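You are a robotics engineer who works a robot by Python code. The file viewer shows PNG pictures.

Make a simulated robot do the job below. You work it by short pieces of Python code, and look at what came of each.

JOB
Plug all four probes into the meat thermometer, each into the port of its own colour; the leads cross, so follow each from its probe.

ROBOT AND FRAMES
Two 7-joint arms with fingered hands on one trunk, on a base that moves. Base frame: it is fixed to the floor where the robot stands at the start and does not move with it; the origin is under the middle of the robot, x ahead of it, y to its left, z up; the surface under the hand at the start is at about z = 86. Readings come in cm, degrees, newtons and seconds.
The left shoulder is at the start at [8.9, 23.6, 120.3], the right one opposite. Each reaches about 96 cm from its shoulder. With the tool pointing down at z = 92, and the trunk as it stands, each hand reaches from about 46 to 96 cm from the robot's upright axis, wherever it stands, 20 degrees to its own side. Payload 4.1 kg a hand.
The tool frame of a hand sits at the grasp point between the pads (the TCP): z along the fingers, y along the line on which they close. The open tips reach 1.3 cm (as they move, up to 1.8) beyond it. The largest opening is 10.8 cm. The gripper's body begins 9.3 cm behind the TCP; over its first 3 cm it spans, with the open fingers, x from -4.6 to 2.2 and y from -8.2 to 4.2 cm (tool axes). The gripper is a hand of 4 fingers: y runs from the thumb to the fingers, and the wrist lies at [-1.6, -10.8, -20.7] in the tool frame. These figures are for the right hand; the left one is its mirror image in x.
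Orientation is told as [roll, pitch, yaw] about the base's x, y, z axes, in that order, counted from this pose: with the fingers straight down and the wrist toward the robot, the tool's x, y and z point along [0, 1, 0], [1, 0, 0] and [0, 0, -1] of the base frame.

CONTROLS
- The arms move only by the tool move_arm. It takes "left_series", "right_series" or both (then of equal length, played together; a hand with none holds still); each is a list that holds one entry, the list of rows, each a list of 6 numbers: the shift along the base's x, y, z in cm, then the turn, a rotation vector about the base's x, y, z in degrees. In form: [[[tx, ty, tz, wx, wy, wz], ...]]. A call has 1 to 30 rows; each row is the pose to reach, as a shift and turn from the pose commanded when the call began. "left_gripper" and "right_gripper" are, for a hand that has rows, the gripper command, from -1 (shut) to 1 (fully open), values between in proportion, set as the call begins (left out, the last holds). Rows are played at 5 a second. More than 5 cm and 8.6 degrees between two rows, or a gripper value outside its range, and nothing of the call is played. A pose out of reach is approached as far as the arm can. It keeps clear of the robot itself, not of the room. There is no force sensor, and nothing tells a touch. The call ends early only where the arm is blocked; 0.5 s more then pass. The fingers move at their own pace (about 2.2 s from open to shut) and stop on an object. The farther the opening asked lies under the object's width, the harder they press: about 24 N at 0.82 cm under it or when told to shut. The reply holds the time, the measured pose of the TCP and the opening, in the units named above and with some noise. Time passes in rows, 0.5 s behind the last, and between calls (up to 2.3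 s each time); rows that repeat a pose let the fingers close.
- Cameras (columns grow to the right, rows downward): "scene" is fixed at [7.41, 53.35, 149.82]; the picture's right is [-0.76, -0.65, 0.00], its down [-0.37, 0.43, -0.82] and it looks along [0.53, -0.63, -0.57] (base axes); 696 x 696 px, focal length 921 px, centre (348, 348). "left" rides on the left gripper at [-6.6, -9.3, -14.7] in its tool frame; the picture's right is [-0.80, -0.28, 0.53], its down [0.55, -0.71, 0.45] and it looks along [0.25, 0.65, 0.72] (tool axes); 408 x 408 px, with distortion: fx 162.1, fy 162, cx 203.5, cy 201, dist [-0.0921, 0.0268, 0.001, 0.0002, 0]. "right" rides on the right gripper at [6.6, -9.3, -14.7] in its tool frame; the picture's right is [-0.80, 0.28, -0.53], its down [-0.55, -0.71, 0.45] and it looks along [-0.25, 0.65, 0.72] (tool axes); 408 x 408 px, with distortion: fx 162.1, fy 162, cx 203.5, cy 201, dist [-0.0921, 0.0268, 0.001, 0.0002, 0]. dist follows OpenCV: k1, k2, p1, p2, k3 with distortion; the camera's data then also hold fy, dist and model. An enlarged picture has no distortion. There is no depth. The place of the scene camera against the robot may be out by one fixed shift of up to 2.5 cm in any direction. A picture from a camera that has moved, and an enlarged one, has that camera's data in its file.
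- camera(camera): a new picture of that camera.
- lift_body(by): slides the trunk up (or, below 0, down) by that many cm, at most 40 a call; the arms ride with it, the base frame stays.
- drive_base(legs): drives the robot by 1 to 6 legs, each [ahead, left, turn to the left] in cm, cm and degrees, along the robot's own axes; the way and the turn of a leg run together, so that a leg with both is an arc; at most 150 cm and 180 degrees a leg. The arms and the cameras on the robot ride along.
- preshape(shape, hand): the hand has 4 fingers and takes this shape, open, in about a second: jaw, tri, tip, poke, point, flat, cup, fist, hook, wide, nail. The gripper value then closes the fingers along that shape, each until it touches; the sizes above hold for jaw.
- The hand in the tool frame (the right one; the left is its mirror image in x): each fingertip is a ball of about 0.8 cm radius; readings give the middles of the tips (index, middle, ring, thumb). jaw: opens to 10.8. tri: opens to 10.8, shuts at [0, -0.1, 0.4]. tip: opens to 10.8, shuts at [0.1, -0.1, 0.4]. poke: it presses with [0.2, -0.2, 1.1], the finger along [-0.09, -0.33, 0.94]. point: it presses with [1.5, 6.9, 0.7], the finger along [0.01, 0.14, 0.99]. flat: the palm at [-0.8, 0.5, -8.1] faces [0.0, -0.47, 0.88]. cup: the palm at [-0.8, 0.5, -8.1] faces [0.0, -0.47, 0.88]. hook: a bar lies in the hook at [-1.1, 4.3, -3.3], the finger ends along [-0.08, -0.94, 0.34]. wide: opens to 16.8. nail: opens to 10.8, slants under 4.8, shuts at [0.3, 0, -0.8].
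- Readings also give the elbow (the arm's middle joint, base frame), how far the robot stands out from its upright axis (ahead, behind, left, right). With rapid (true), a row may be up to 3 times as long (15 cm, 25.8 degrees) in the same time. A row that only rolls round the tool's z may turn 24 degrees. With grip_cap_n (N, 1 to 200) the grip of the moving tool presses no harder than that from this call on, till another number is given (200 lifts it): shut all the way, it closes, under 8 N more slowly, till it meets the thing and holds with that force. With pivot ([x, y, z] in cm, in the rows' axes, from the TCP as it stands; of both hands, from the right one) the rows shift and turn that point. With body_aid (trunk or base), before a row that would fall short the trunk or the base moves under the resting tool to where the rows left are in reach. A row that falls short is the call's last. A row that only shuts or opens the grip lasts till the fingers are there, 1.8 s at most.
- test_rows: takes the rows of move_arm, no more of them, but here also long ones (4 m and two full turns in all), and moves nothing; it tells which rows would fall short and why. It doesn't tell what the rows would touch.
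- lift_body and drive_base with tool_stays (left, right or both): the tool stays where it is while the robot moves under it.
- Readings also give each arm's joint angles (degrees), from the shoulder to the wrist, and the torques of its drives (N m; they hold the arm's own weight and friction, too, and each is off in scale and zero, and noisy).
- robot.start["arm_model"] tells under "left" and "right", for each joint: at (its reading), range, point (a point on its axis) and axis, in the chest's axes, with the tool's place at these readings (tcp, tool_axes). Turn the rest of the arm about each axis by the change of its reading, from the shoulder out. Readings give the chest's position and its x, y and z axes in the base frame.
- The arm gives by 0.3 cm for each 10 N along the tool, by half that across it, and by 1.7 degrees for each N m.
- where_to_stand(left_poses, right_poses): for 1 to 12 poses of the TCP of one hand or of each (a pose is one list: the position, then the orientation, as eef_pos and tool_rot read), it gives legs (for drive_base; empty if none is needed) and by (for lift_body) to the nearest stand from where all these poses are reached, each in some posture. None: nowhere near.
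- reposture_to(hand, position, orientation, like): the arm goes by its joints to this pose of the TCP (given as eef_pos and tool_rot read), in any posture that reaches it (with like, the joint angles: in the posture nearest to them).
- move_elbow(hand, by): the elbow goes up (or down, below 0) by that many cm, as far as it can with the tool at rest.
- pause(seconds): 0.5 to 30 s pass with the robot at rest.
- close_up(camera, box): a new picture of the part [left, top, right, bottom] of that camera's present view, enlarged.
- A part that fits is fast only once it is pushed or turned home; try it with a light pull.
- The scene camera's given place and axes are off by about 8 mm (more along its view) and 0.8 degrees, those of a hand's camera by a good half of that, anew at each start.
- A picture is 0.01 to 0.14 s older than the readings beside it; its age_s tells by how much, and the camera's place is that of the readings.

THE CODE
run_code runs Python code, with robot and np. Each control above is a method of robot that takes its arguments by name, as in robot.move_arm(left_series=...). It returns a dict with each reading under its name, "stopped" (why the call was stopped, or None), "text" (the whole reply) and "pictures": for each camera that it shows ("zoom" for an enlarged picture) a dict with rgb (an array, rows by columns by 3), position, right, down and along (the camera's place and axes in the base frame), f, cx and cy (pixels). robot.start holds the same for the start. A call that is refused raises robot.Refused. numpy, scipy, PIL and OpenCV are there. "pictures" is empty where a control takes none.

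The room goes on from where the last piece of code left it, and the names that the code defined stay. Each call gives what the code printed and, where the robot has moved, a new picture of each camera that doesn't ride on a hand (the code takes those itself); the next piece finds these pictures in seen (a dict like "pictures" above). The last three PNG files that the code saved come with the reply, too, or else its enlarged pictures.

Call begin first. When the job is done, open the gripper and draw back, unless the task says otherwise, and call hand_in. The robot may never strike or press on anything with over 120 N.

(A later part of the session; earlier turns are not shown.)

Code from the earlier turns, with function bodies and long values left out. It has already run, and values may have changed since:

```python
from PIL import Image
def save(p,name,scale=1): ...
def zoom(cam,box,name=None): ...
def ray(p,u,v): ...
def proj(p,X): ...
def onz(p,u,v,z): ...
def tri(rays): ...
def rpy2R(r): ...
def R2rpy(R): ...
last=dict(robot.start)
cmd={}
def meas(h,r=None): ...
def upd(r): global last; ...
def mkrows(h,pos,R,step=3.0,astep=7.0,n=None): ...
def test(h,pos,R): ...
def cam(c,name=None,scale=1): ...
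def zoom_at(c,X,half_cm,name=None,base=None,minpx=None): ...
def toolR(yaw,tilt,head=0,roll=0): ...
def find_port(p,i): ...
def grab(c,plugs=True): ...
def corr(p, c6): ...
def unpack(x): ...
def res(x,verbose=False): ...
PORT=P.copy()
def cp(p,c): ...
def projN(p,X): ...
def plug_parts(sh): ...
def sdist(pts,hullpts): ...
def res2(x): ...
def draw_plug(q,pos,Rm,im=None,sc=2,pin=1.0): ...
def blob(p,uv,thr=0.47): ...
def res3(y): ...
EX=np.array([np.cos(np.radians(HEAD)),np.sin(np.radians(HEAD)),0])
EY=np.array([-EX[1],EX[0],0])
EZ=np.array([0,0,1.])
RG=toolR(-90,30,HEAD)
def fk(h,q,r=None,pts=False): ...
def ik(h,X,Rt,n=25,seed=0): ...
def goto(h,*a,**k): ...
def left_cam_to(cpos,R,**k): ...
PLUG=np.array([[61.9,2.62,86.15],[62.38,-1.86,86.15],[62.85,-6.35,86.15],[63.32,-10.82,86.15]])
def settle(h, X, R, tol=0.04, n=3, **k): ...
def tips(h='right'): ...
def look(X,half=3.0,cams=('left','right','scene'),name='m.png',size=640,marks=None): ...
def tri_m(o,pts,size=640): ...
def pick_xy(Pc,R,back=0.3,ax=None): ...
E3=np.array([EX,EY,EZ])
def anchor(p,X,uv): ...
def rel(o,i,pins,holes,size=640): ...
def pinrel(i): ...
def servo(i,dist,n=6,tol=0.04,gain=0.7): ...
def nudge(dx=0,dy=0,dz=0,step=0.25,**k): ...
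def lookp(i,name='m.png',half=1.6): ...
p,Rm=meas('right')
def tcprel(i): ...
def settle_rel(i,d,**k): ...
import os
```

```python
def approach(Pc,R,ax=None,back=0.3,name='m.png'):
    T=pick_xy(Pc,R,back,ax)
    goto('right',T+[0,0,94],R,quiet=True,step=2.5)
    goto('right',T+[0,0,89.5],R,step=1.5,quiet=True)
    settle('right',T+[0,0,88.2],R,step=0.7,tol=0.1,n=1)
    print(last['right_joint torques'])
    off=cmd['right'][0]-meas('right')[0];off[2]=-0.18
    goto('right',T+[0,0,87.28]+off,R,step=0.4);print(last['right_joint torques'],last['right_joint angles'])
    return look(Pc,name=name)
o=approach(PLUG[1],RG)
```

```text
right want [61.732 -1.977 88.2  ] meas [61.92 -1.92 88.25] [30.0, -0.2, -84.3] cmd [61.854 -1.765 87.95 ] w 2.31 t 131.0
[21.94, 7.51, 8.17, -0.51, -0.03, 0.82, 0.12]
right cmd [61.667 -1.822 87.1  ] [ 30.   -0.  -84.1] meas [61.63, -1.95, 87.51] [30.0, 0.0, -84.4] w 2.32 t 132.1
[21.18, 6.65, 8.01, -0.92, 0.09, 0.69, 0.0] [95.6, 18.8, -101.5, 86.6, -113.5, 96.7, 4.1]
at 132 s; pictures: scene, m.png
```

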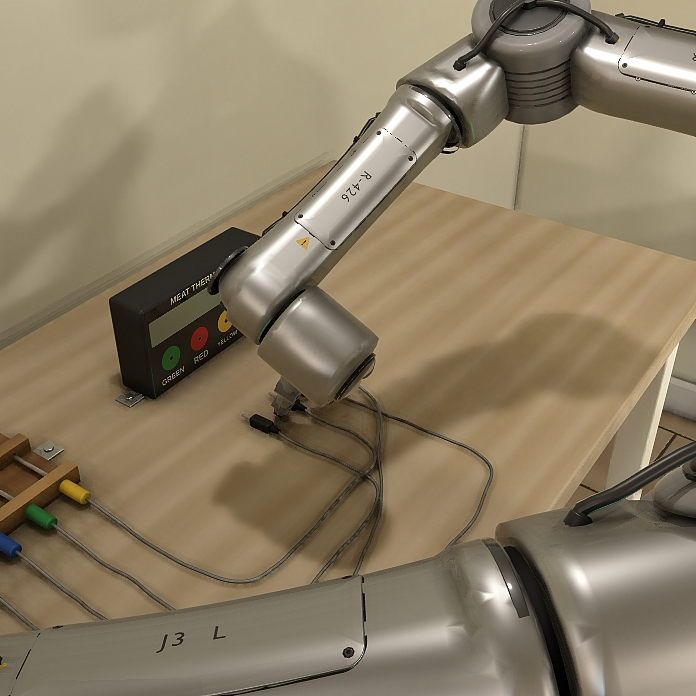

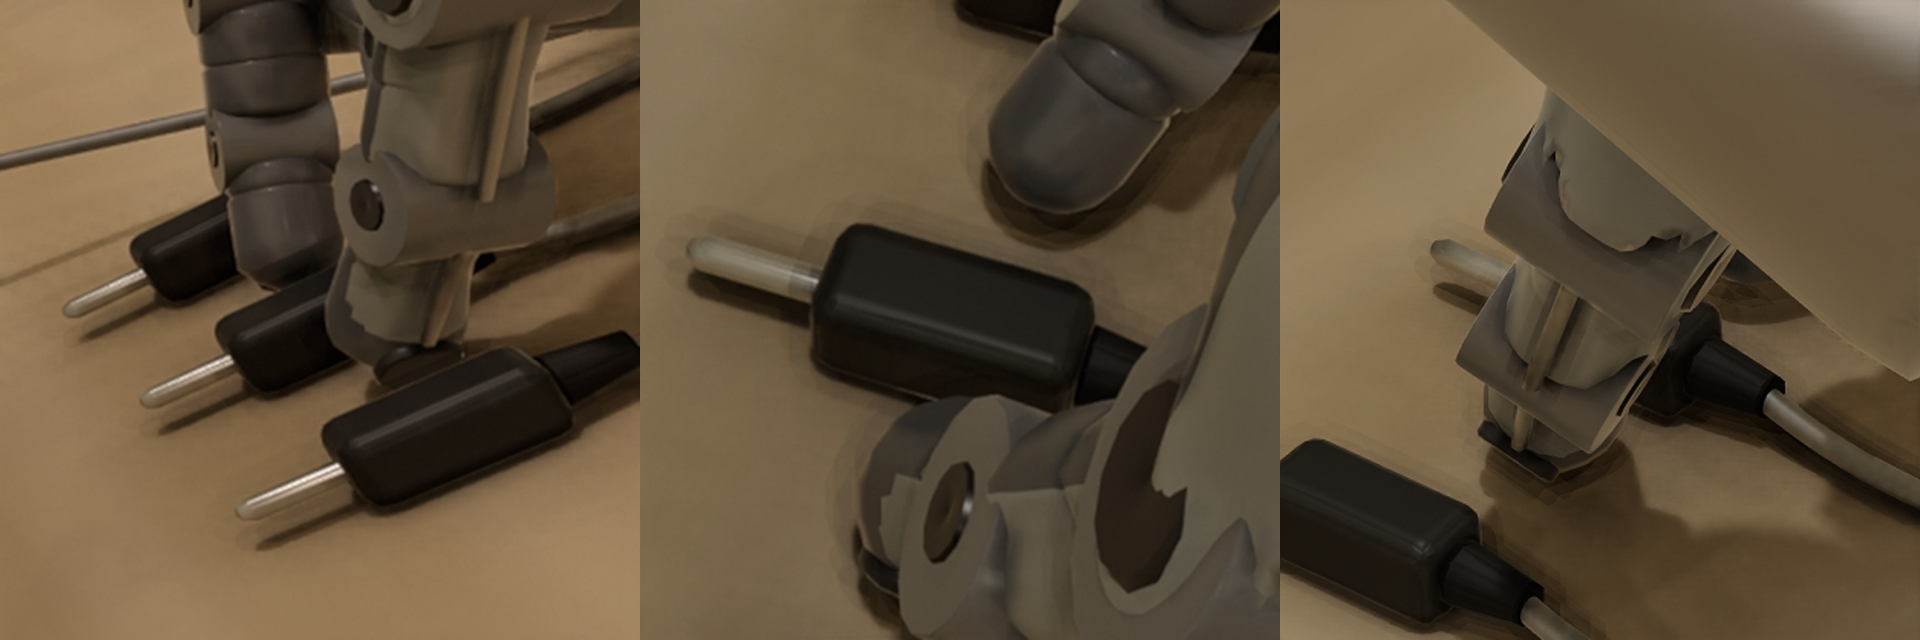

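```python
def close_lift(h=3.0,dz=-0.1):
    goto('right',cmd['right'][0]+[0,0,dz],grip=-1,hold=6,grip_cap_n=13);print(last['right_joint torques'],last['right_fingertips'])
    goto('right',cmd['right'][0]+[0,0,h],step=0.6)
close_lift(3.2)
o=look(PLUG[1]+[0,0,3],cams=('left','right'),name='m1.png')
assert last['right_gripper_width']>0.5
goto('right',[64,10,90.3],step=1.0)
print(last['right_joint angles'])
p,Rm=meas('right')
o=look(p,half=5,cams=('left','right'),name='m2.png')
```

```text
right cmd [61.667 -1.822 87.   ] [ 30.   -0.  -84.1] meas [61.53, -1.93, 87.4] [30.0, 0.1, -84.4] w 0.4 t 134.0
[19.7, 6.71, 6.61, -0.75, 0.28, 0.77, -0.07] [[0.05, 0.89, 0.35], [-0.9, -0.39, -6.07], [-2.74, -0.7, -6.93], [-0.06, -1.35, 0.41]]
right cmd [61.667 -1.822 90.2  ] [ 30.   -0.  -84.1] meas [61.49, -1.99, 90.42] [30.1, 0.0, -84.2] w 0.44 t 135.5
Traceback (most recent call last):
  File "code34", line 7, in <module>
    assert last['right_gripper_width']>0.5
           ^^^^^^^^^^^^^^^^^^^^^^^^^^^^^^^
AssertionError
at 136 s; pictures: scene, m1.png
```

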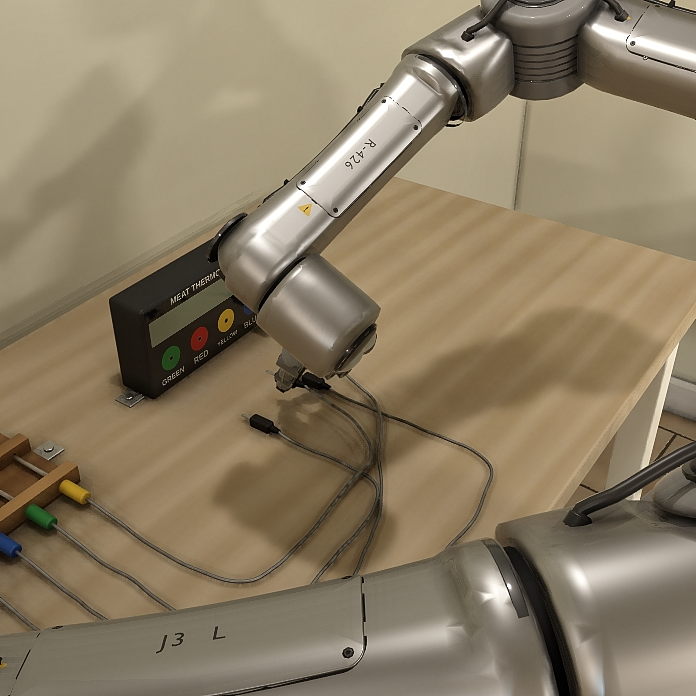

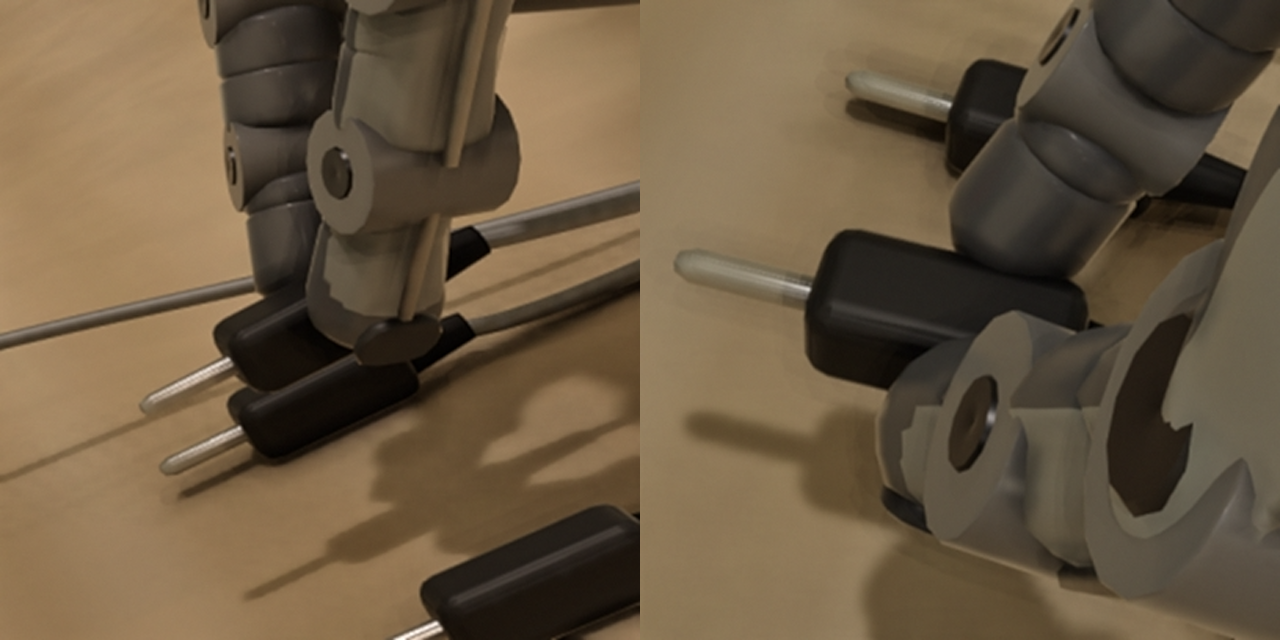

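```python
goto('right',[64,10,90.3],step=1.0)
print(last['right_joint angles'])
p,Rm=meas('right')
o=look(p,half=5,cams=('left','right'),name='m2.png')
cam('left','l.png',2);
```

```text
right cmd [64.  10.  90.3] [ 30.   -0.  -84.1] meas [63.75, 9.91, 90.54] [30.1, -0.1, -84.3] w 0.44 t 138.6
[99.4, 3.7, -96.9, 64.0, -109.8, 98.9, -5.8]
at 139 s; pictures: scene, m2.png, l.png
```

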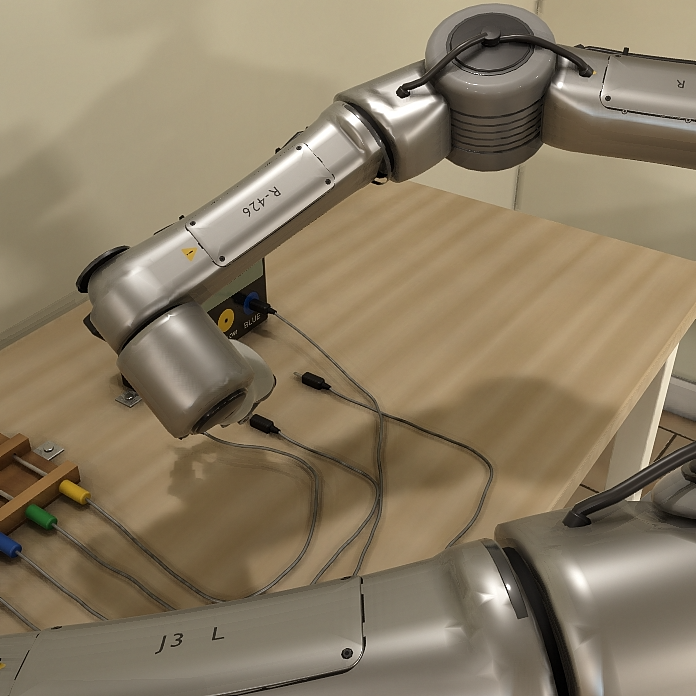

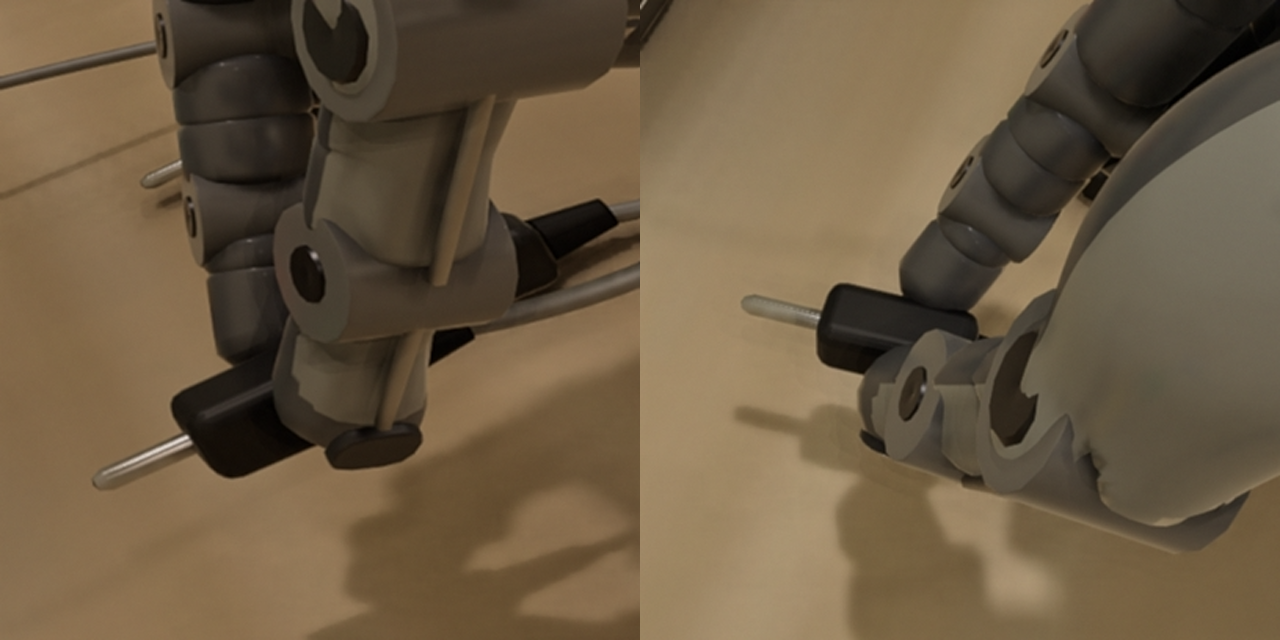

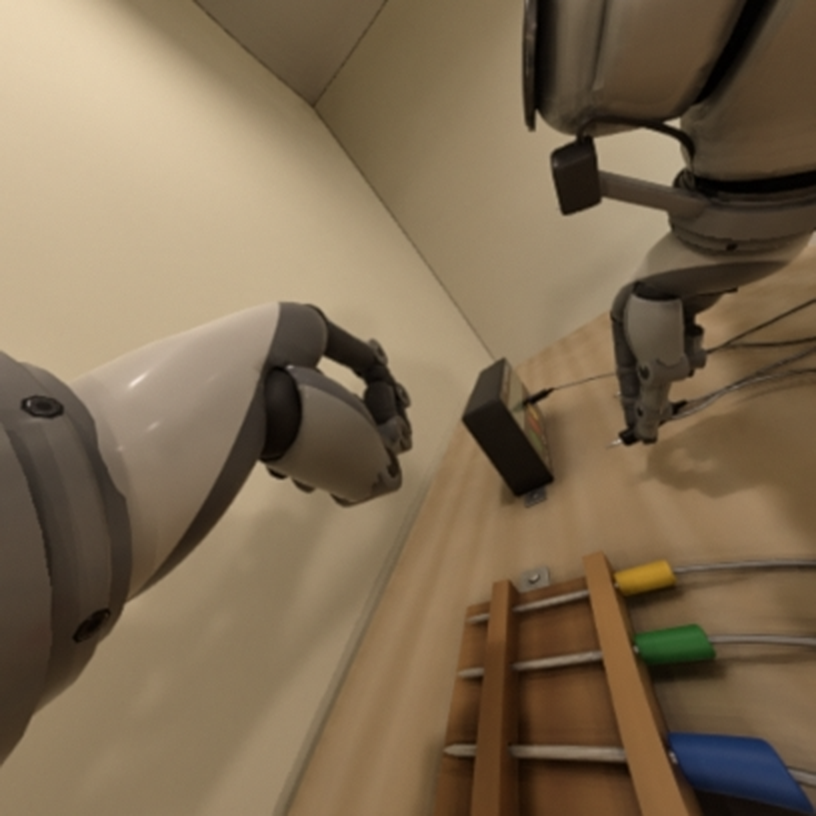

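```python
goto('right',[64,10,88.0],step=0.8)
goto('right',[64,10,87.15],step=0.3);print(last['right_joint torques'])
goto('right',grip=-0.56,hold=4)
goto('right',[64,10,93],step=1.0)
goto('right',[62,2.5,94],step=2.0)
o=look([64.5,10,86.4],half=5,cams=('left','right'),name='m2.png')
```

```text
right cmd [64. 10. 88.] [ 30.   -0.  -84.1] meas [63.72, 9.84, 88.3] [30.1, -0.1, -84.3] w 0.44 t 139.8
right cmd [64.   10.   87.15] [ 30.   -0.  -84.1] meas [63.81, 9.8, 87.38] [30.2, 0.0, -84.3] w 0.46 t 140.9
[21.33, 7.96, 7.29, -1.64, 0.0, 0.72, 0.02]
right cmd [64.   10.   87.15] [ 30.   -0.  -84.1] meas [63.96, 9.8, 87.47] [30.0, 0.1, -84.3] w 2.64 t 144.0
right cmd [64. 10. 93.] [ 30.   -0.  -84.1] meas [63.94, 9.9, 93.31] [30.0, 0.0, -84.3] w 2.37 t 145.5
right cmd [62.   2.5 94. ] [ 30.   -0.  -84.1] meas [61.88, 2.52, 94.2] [30.2, 0.0, -84.2] w 2.35 t 146.9
at 147 s; pictures: scene, m2.png
```

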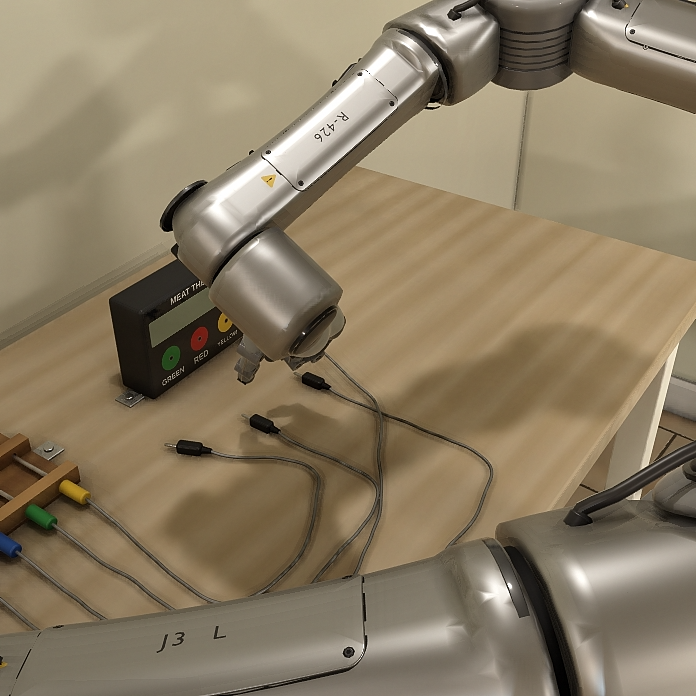

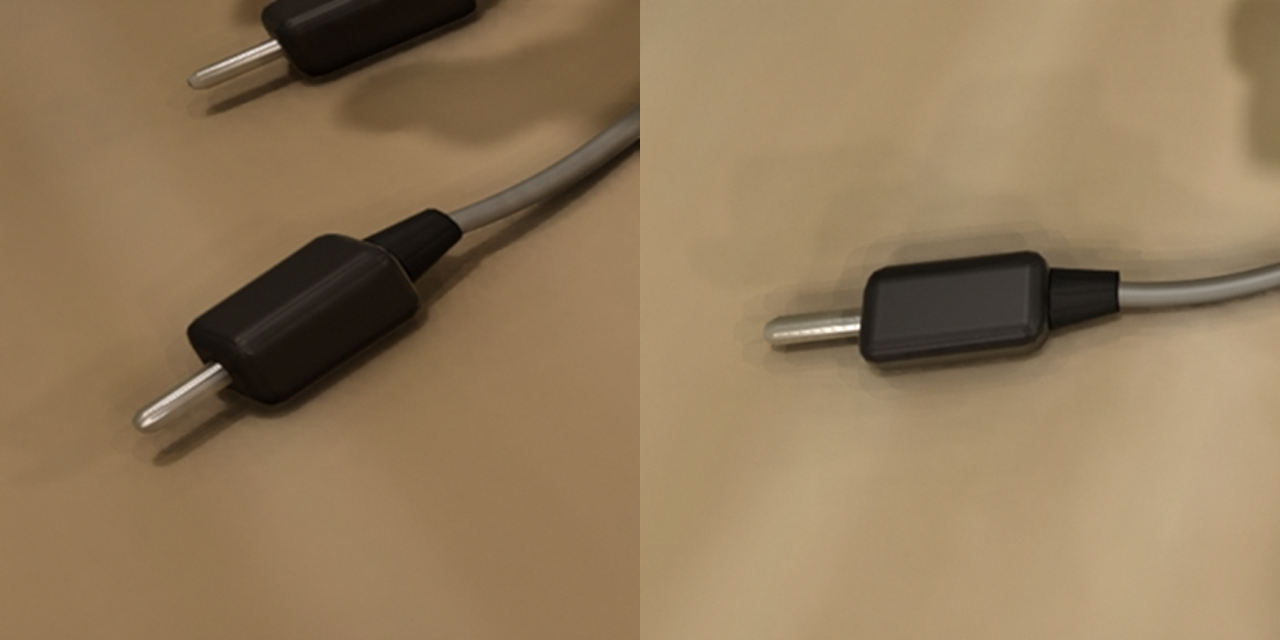

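```python
o=approach(PLUG[0],RG)
```

```text
right want [61.252  2.503 88.2  ] meas [61.21  2.38 88.39] [30.0, 0.0, -84.3] cmd [61.414  2.625 88.12 ] w 2.35 t 150.0
[21.33, 8.06, 7.91, -0.99, -0.06, 0.79, 0.07]
right cmd [61.457  2.748 87.1  ] [ 30.   -0.  -84.1] meas [61.26, 2.69, 87.41] [30.0, 0.0, -84.3] w 2.38 t 151.1
[20.74, 7.56, 7.54, -0.59, 0.24, 0.65, -0.01] [96.5, 12.7, -100.6, 80.3, -111.6, 97.4, 3.3]
at 151 s; pictures: scene, m.png
```

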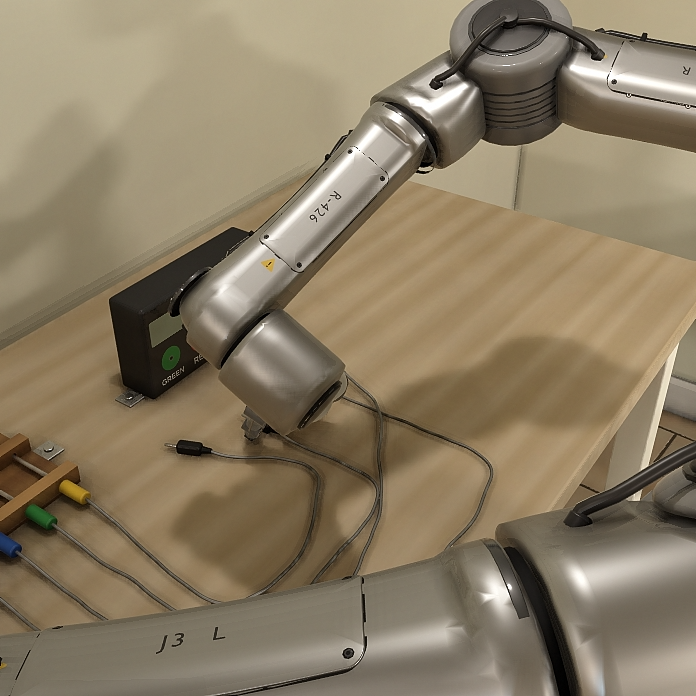

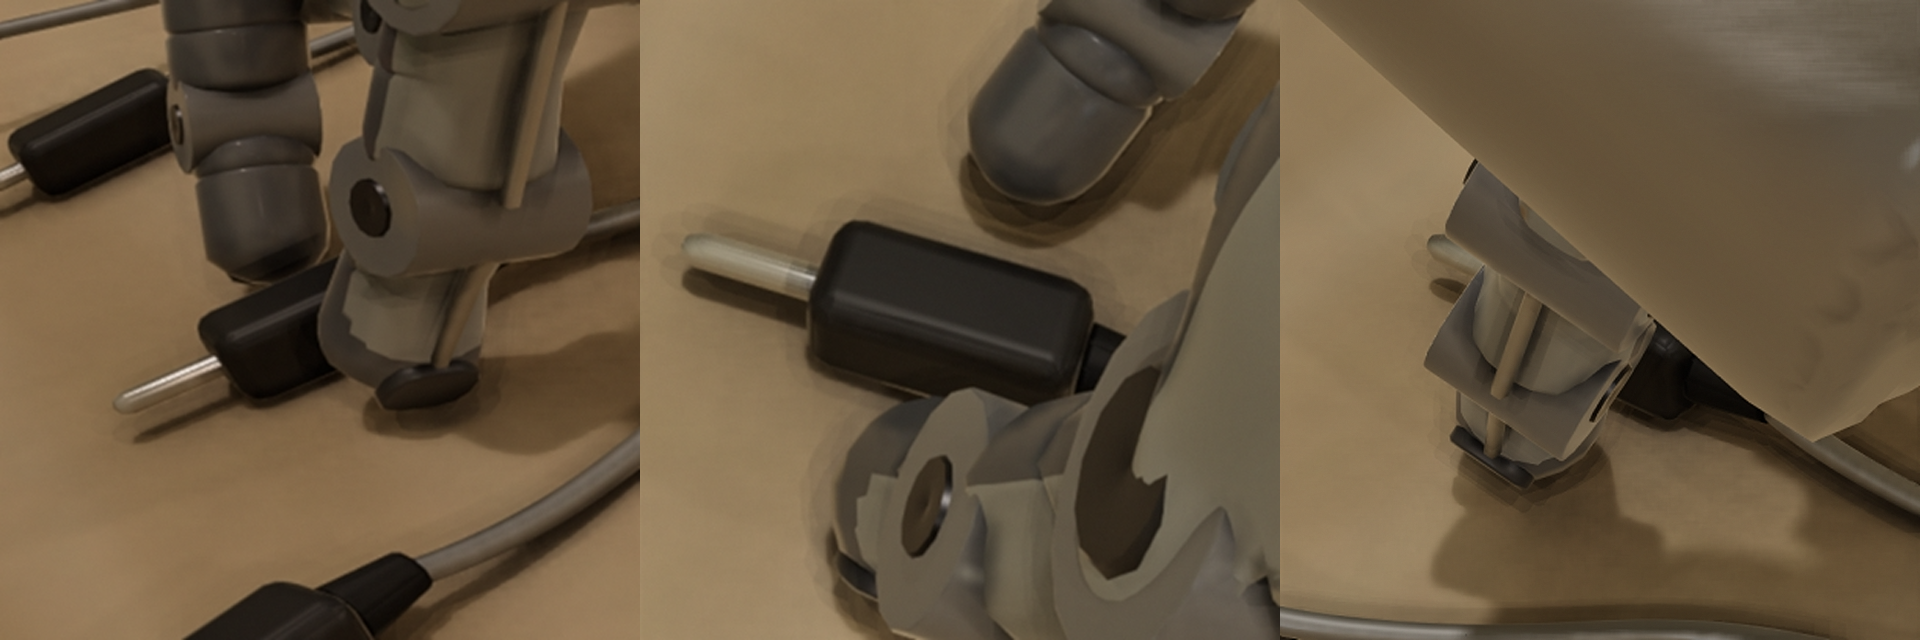

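```python
def to_port(i,dist=4.6):
    P_=lambda d:PORT[i]+E3.T@np.array(d)
    goto('right',P_([-7,-0.2,0.85]),RG,step=1.0,quiet=True)
    print(tcprel(i))
    goto('right',P_([-dist-0.8,-0.2,0.85]),RG,step=0.4,quiet=True,grip=-1,grip_cap_n=18)
    d=tcprel(i);print(d)
    nudge(0.9,-0.27-d[1],1.05-d[2],step=0.2);print(tcprel(i),last['right_joint angles'])
close_lift(3.5,dz=-0.05)
o=look(PLUG[0]+[0,0,3.3],cams=('left','right'),name='m1.png')
to_port(0)
o=lookp(0,'m2.png')
```

```text
right cmd [61.457  2.748 87.05 ] [ 30.   -0.  -84.1] meas [61.32, 2.62, 87.34] [30.1, 0.1, -84.2] w 0.84 t 154.3
[20.58, 8.04, 7.43, -1.11, 0.03, 0.74, 0.03] [[0.1, 1.09, 0.42], [-0.85, -0.23, -6.3], [-2.79, -0.51, -7.04], [-0.03, -1.21, 0.3]]
right cmd [61.457  2.748 90.55 ] [ 30.   -0.  -84.1] meas [61.39, 2.67, 90.61] [30.1, 0.1, -84.3] w 0.66 t 156.0
[-7.027 -0.19   0.936]
[-5.426 -0.355  1.026]
moved [0.749 0.053 0.01 ] cmd-meas [ 0.176  0.187 -0.162] [30.1, 0.1, -84.3] [24.22, 8.84, 7.48, -1.9, -0.26, 0.65, 0.1] w 0.76
[-4.676 -0.302  1.036] [98.2, 11.9, -99.6, 65.0, -111.5, 93.3, -11.1]
at 161 s; pictures: scene, m1.png, m2.png
```

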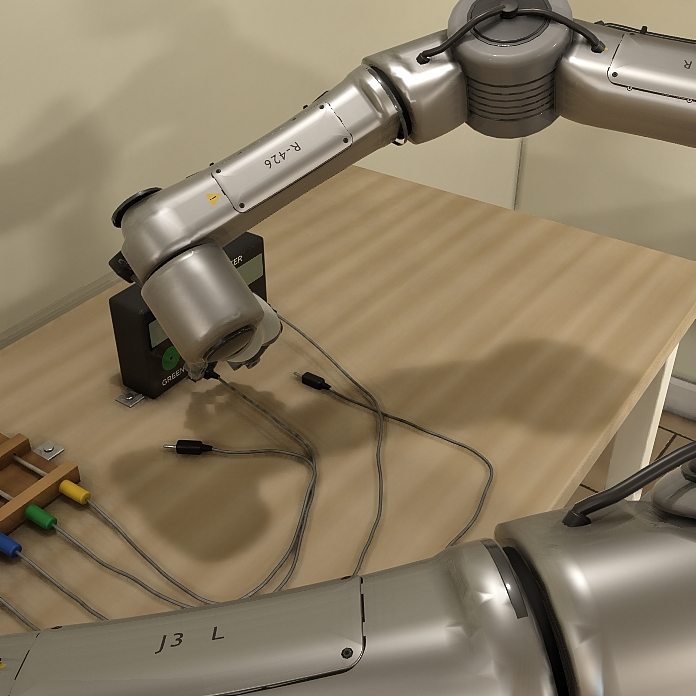

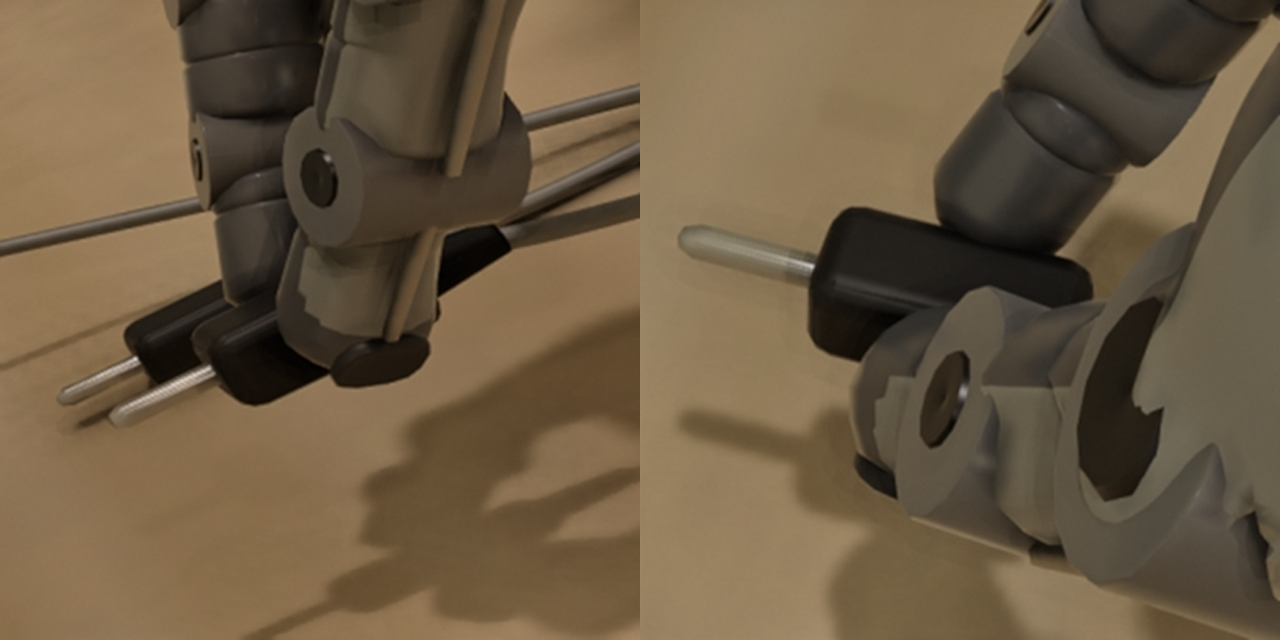

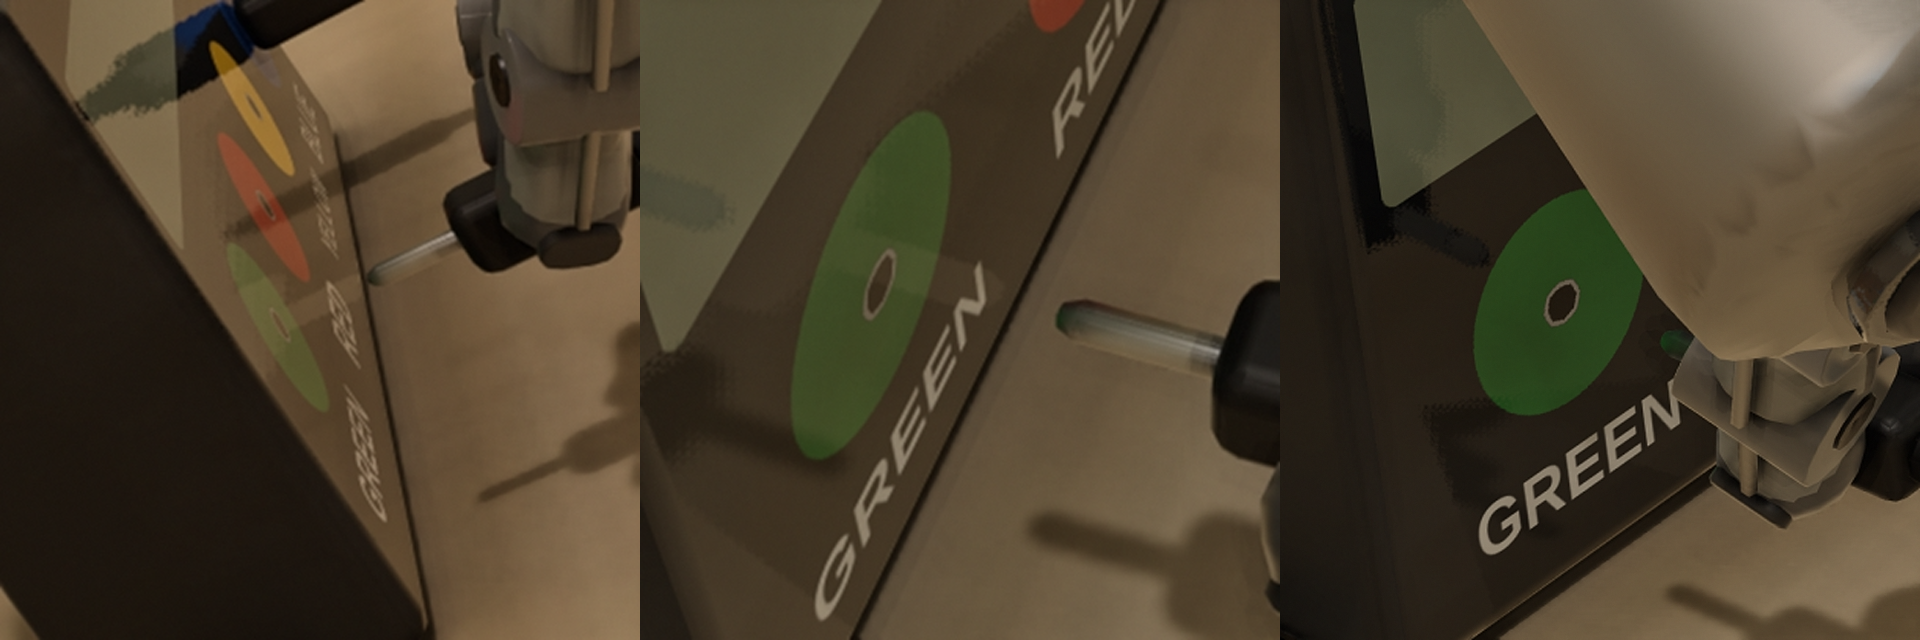

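```python
def axes(o,i):
    for c in o:
        q=o[c];b=projN(q,[PORT[i]])[0]
        print(c,[(np.round((projN(q,[PORT[i]+a])[0]-b)*q['sc'])).tolist() for a in (-EX,EY,EZ)])
X,d,e=rel(o,0,[(378,275),(1076,319),(1672,345)],[(278,324),(879,284),(1562,303)]);print(d,e);axes(o,0)
nudge(-0.65-d[0],-d[1],-d[2],step=0.2)
o=lookp(0)
```

```text
[-1.562 -0.225 -0.074] [0.004 0.02  0.022]
left [[63.0, -29.0], [4.0, 31.0], [-36.0, -53.0]]
right [[118.0, 36.0], [-56.0, 106.0], [-12.0, -71.0]]
scene [[62.0, 29.0], [-60.0, 41.0], [-9.0, -69.0]]
moved [1.013 0.167 0.02 ] cmd-meas [ 0.076  0.245 -0.108] [30.1, 0.0, -84.3] [23.95, 8.15, 7.39, -1.88, -0.32, 0.57, 0.12] w 0.8
at 162 s; pictures: scene, m.png
```

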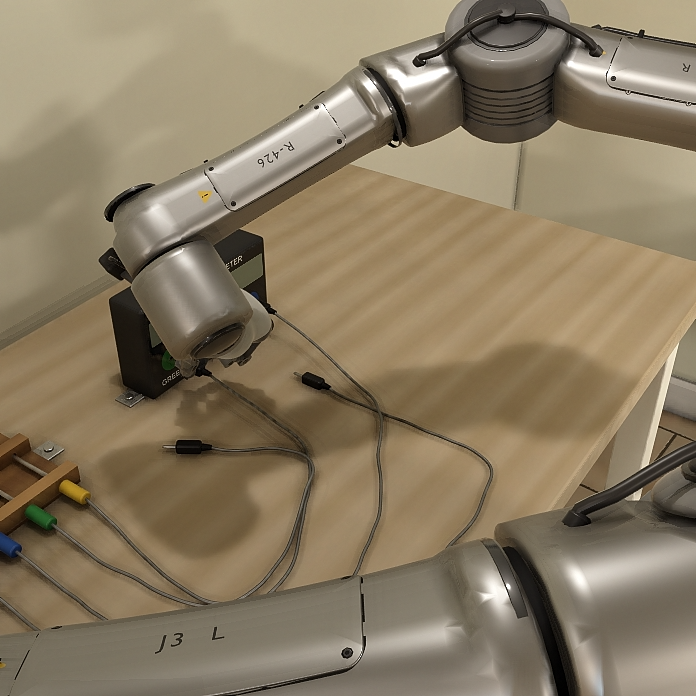

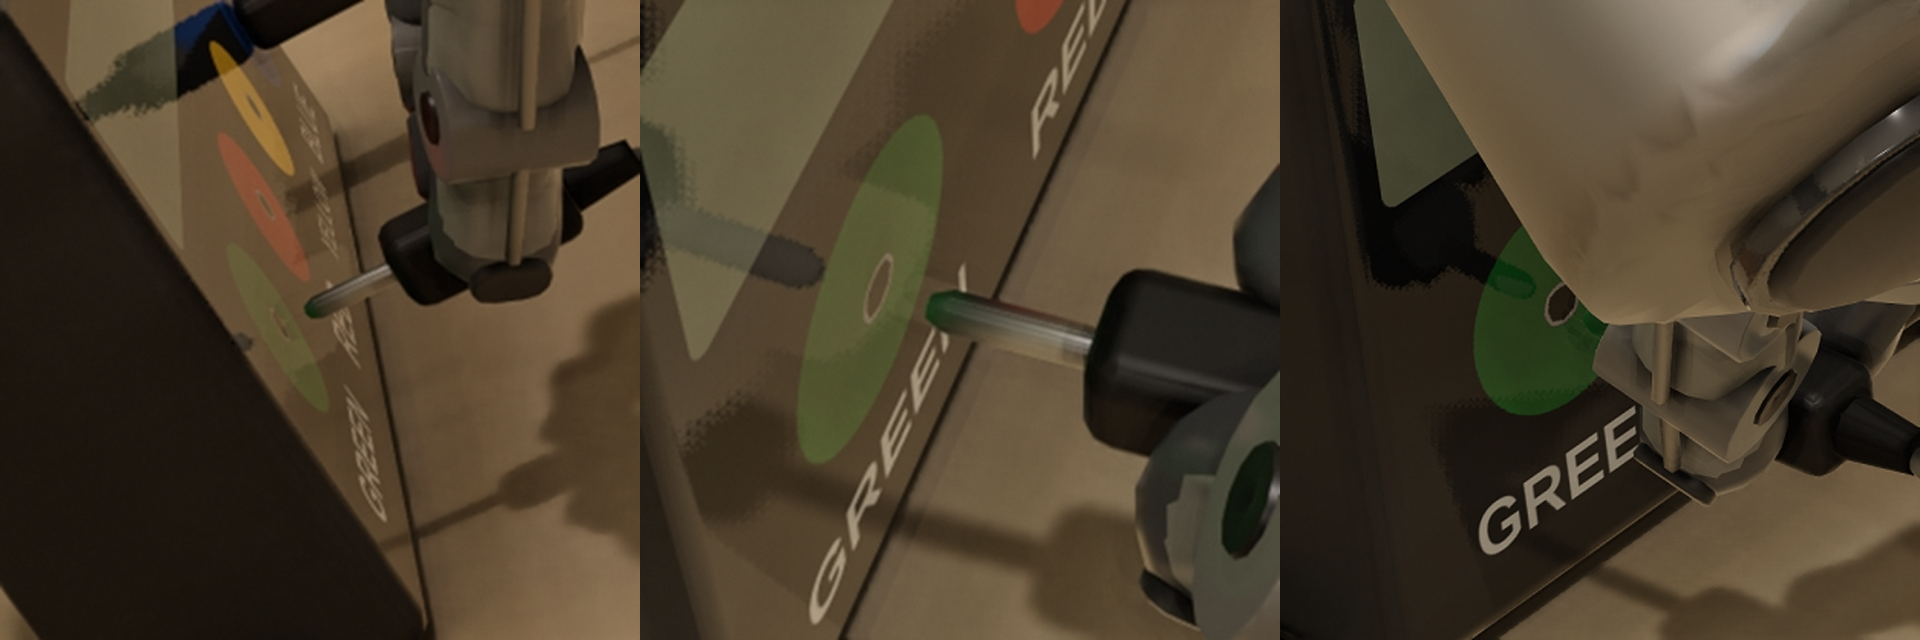

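```python
X,d,e=rel(o,0,[(315,308),(945,310),(1596,322)],[(278,324),(879,288),(1562,303)]);print(d,e)
if np.abs(d[1:]).max()<0.09:
    nudge(-d[0]+0.2,-d[1]*0.7,-d[2]*0.7,step=0.14)
o=lookp(0);print(tcprel(0))
```

```text
[-0.574  0.022 -0.012] [0.013 0.014 0.011]
moved [0.675 0.111 0.07 ] cmd-meas [ 0.174  0.119 -0.17 ] [30.1, 0.1, -84.3] [24.12, 8.17, 7.14, -2.51, -0.57, 0.37, 0.14] w 0.71
[-2.989 -0.024  1.126]
at 164 s; pictures: scene, m.png
```

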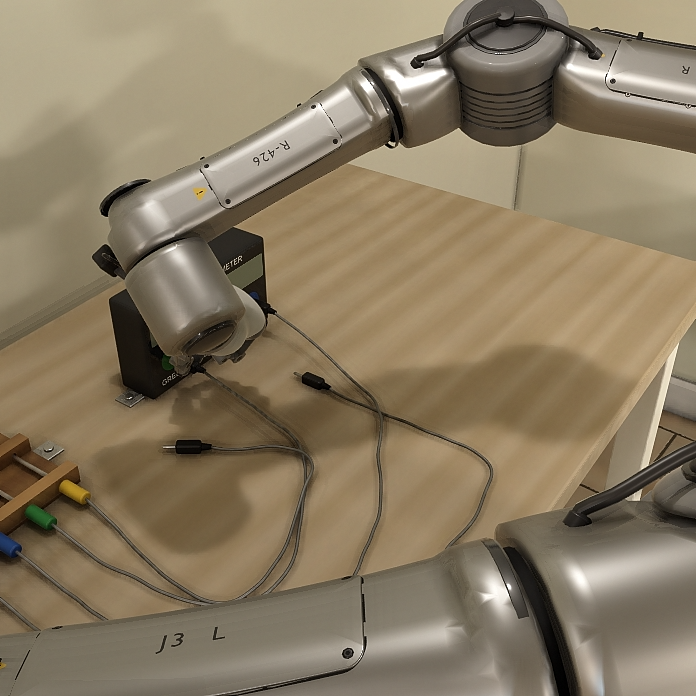

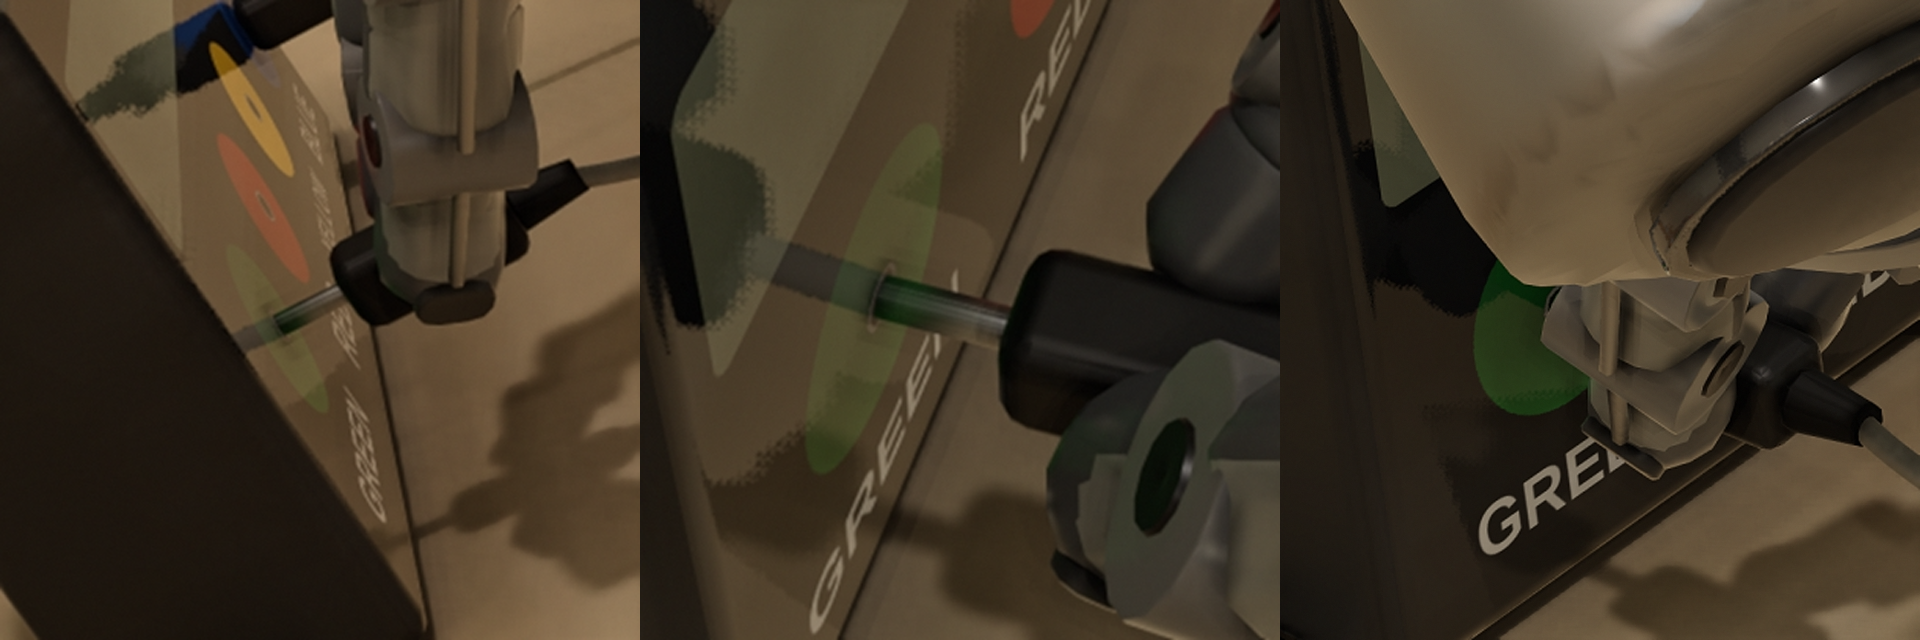

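```python
for k in range(3): nudge(0.26,0,-0.03,step=0.15)
print(tcprel(0))
o=lookp(0,'m1.png')
```

```text
moved [ 0.302 -0.092  0.02 ] cmd-meas [ 0.132  0.21  -0.22 ] [30.1, 0.1, -84.2] [24.63, 9.75, 7.04, -2.98, -0.99, 0.18, 0.21] w 0.78
moved [ 0.065  0.144 -0.02 ] cmd-meas [ 0.327  0.066 -0.23 ] [30.1, 0.0, -84.3] [24.5, 8.35, 7.16, -2.85, -0.68, 0.15, 0.12] w 0.75
moved [ 0.241  0.096 -0.05 ] cmd-meas [ 0.346 -0.03  -0.21 ] [30.1, 0.1, -84.3] [25.13, 8.92, 7.01, -3.72, -1.22, -0.11, 0.19] w 0.75
[-2.38   0.124  1.076]
at 166 s; pictures: scene, m1.png
```

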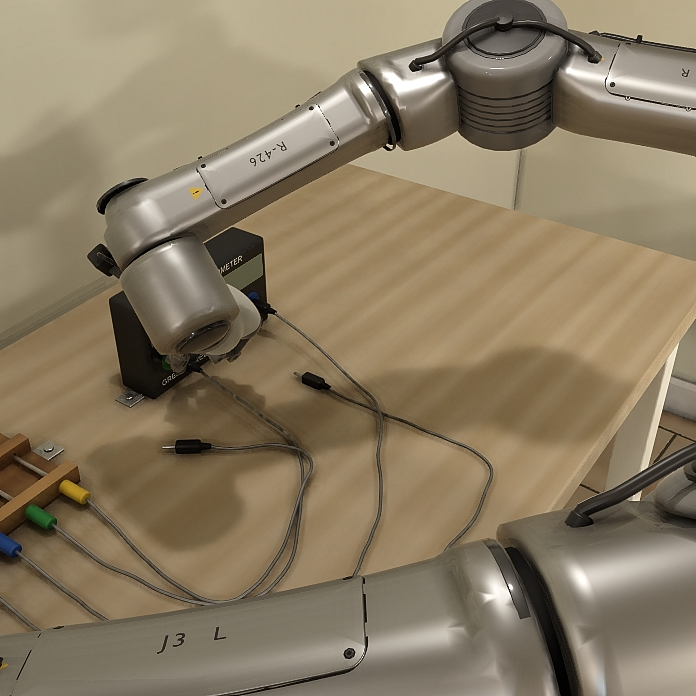

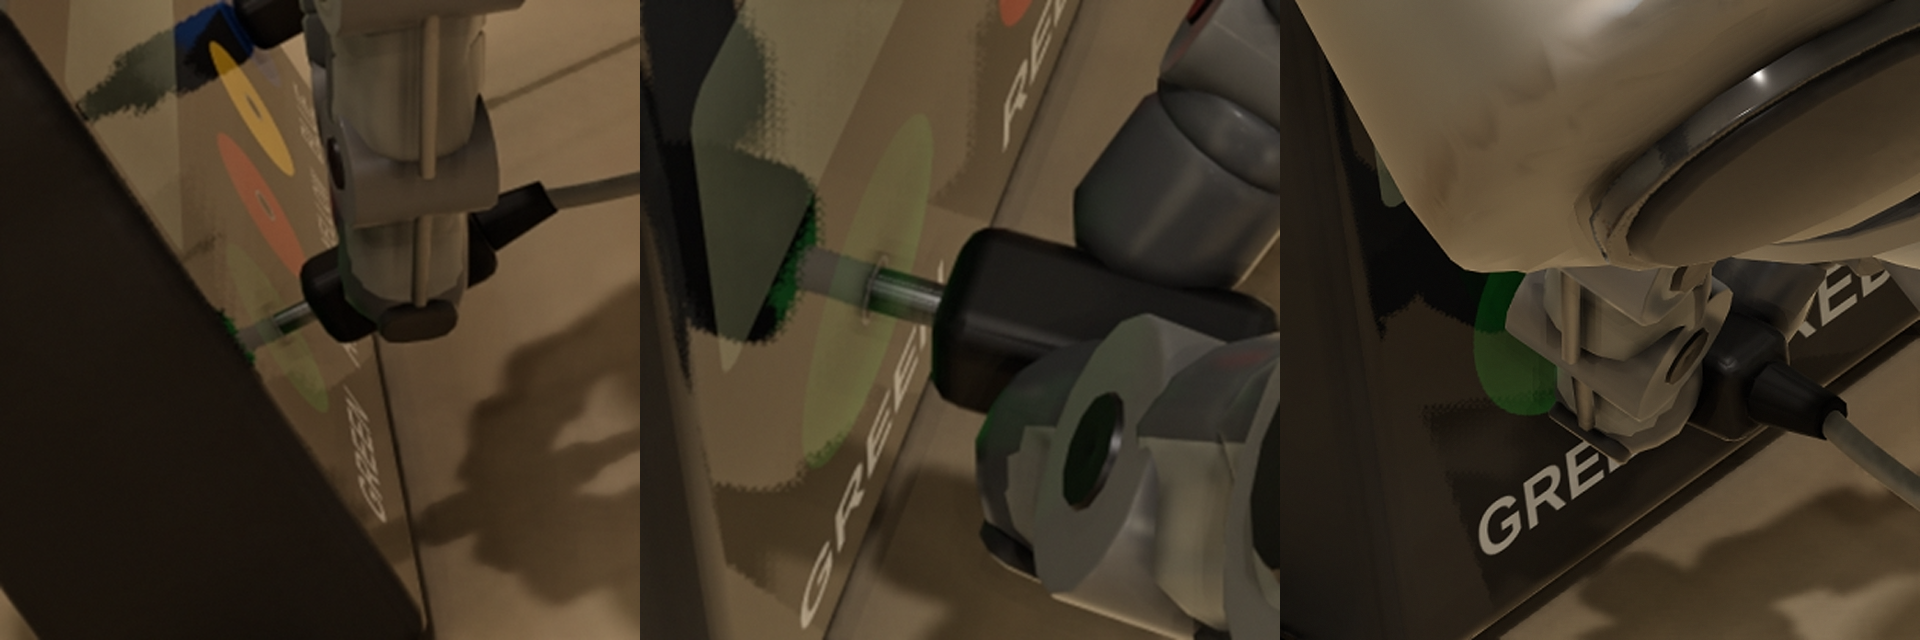

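```python
def regrip_home(i,y=-0.18,x=-2.6):
    goto('right',grip=-0.6,hold=4,quiet=True)
    d=tcprel(i);nudge(x-0.1-d[0],y-d[1],0.45-d[2],step=0.3)
    d=tcprel(i);nudge(0.15,(y-d[1])*0.7,(0.45-d[2])*0.7,step=0.3);print(tcprel(i))
    goto('right',grip=-1,hold=5,grip_cap_n=200,quiet=True);print(last['right_fingertips'],last['right_joint torques'],tcprel(i))
    return lookp(i,'m1.png',half=2.5)
nudge(0.15,0,-0.03)
o=regrip_home(0)
```

```text
moved [ 0.004 -0.061 -0.02 ] cmd-meas [ 0.492  0.031 -0.22 ] [30.1, 0.1, -84.3] [24.86, 9.36, 6.82, -4.14, -1.63, -0.46, 0.24] w 0.73
moved [-0.847 -0.124 -0.54 ] cmd-meas [ 0.131  0.103 -0.145] [30.2, -0.1, -84.3] [23.69, 8.41, 7.24, -2.3, -0.25, 0.59, 0.03] w 2.21
moved [ 0.291 -0.1   -0.15 ] cmd-meas [-0.011  0.187  0.007] [29.9, 0.0, -84.2] [23.59, 7.77, 7.19, -2.5, -0.26, 0.55, 0.07] w 2.21
[-2.49  -0.257  0.296]
[[0.15, 0.67, 0.54], [-0.91, -0.24, -6.33], [-2.74, -0.53, -7.1], [0.02, -1.44, 0.31]] [24.41, 8.63, 7.17, -2.55, -0.4, 0.62, 0.1] [-2.488 -0.237  0.296]
at 173 s; pictures: scene, m1.png
```

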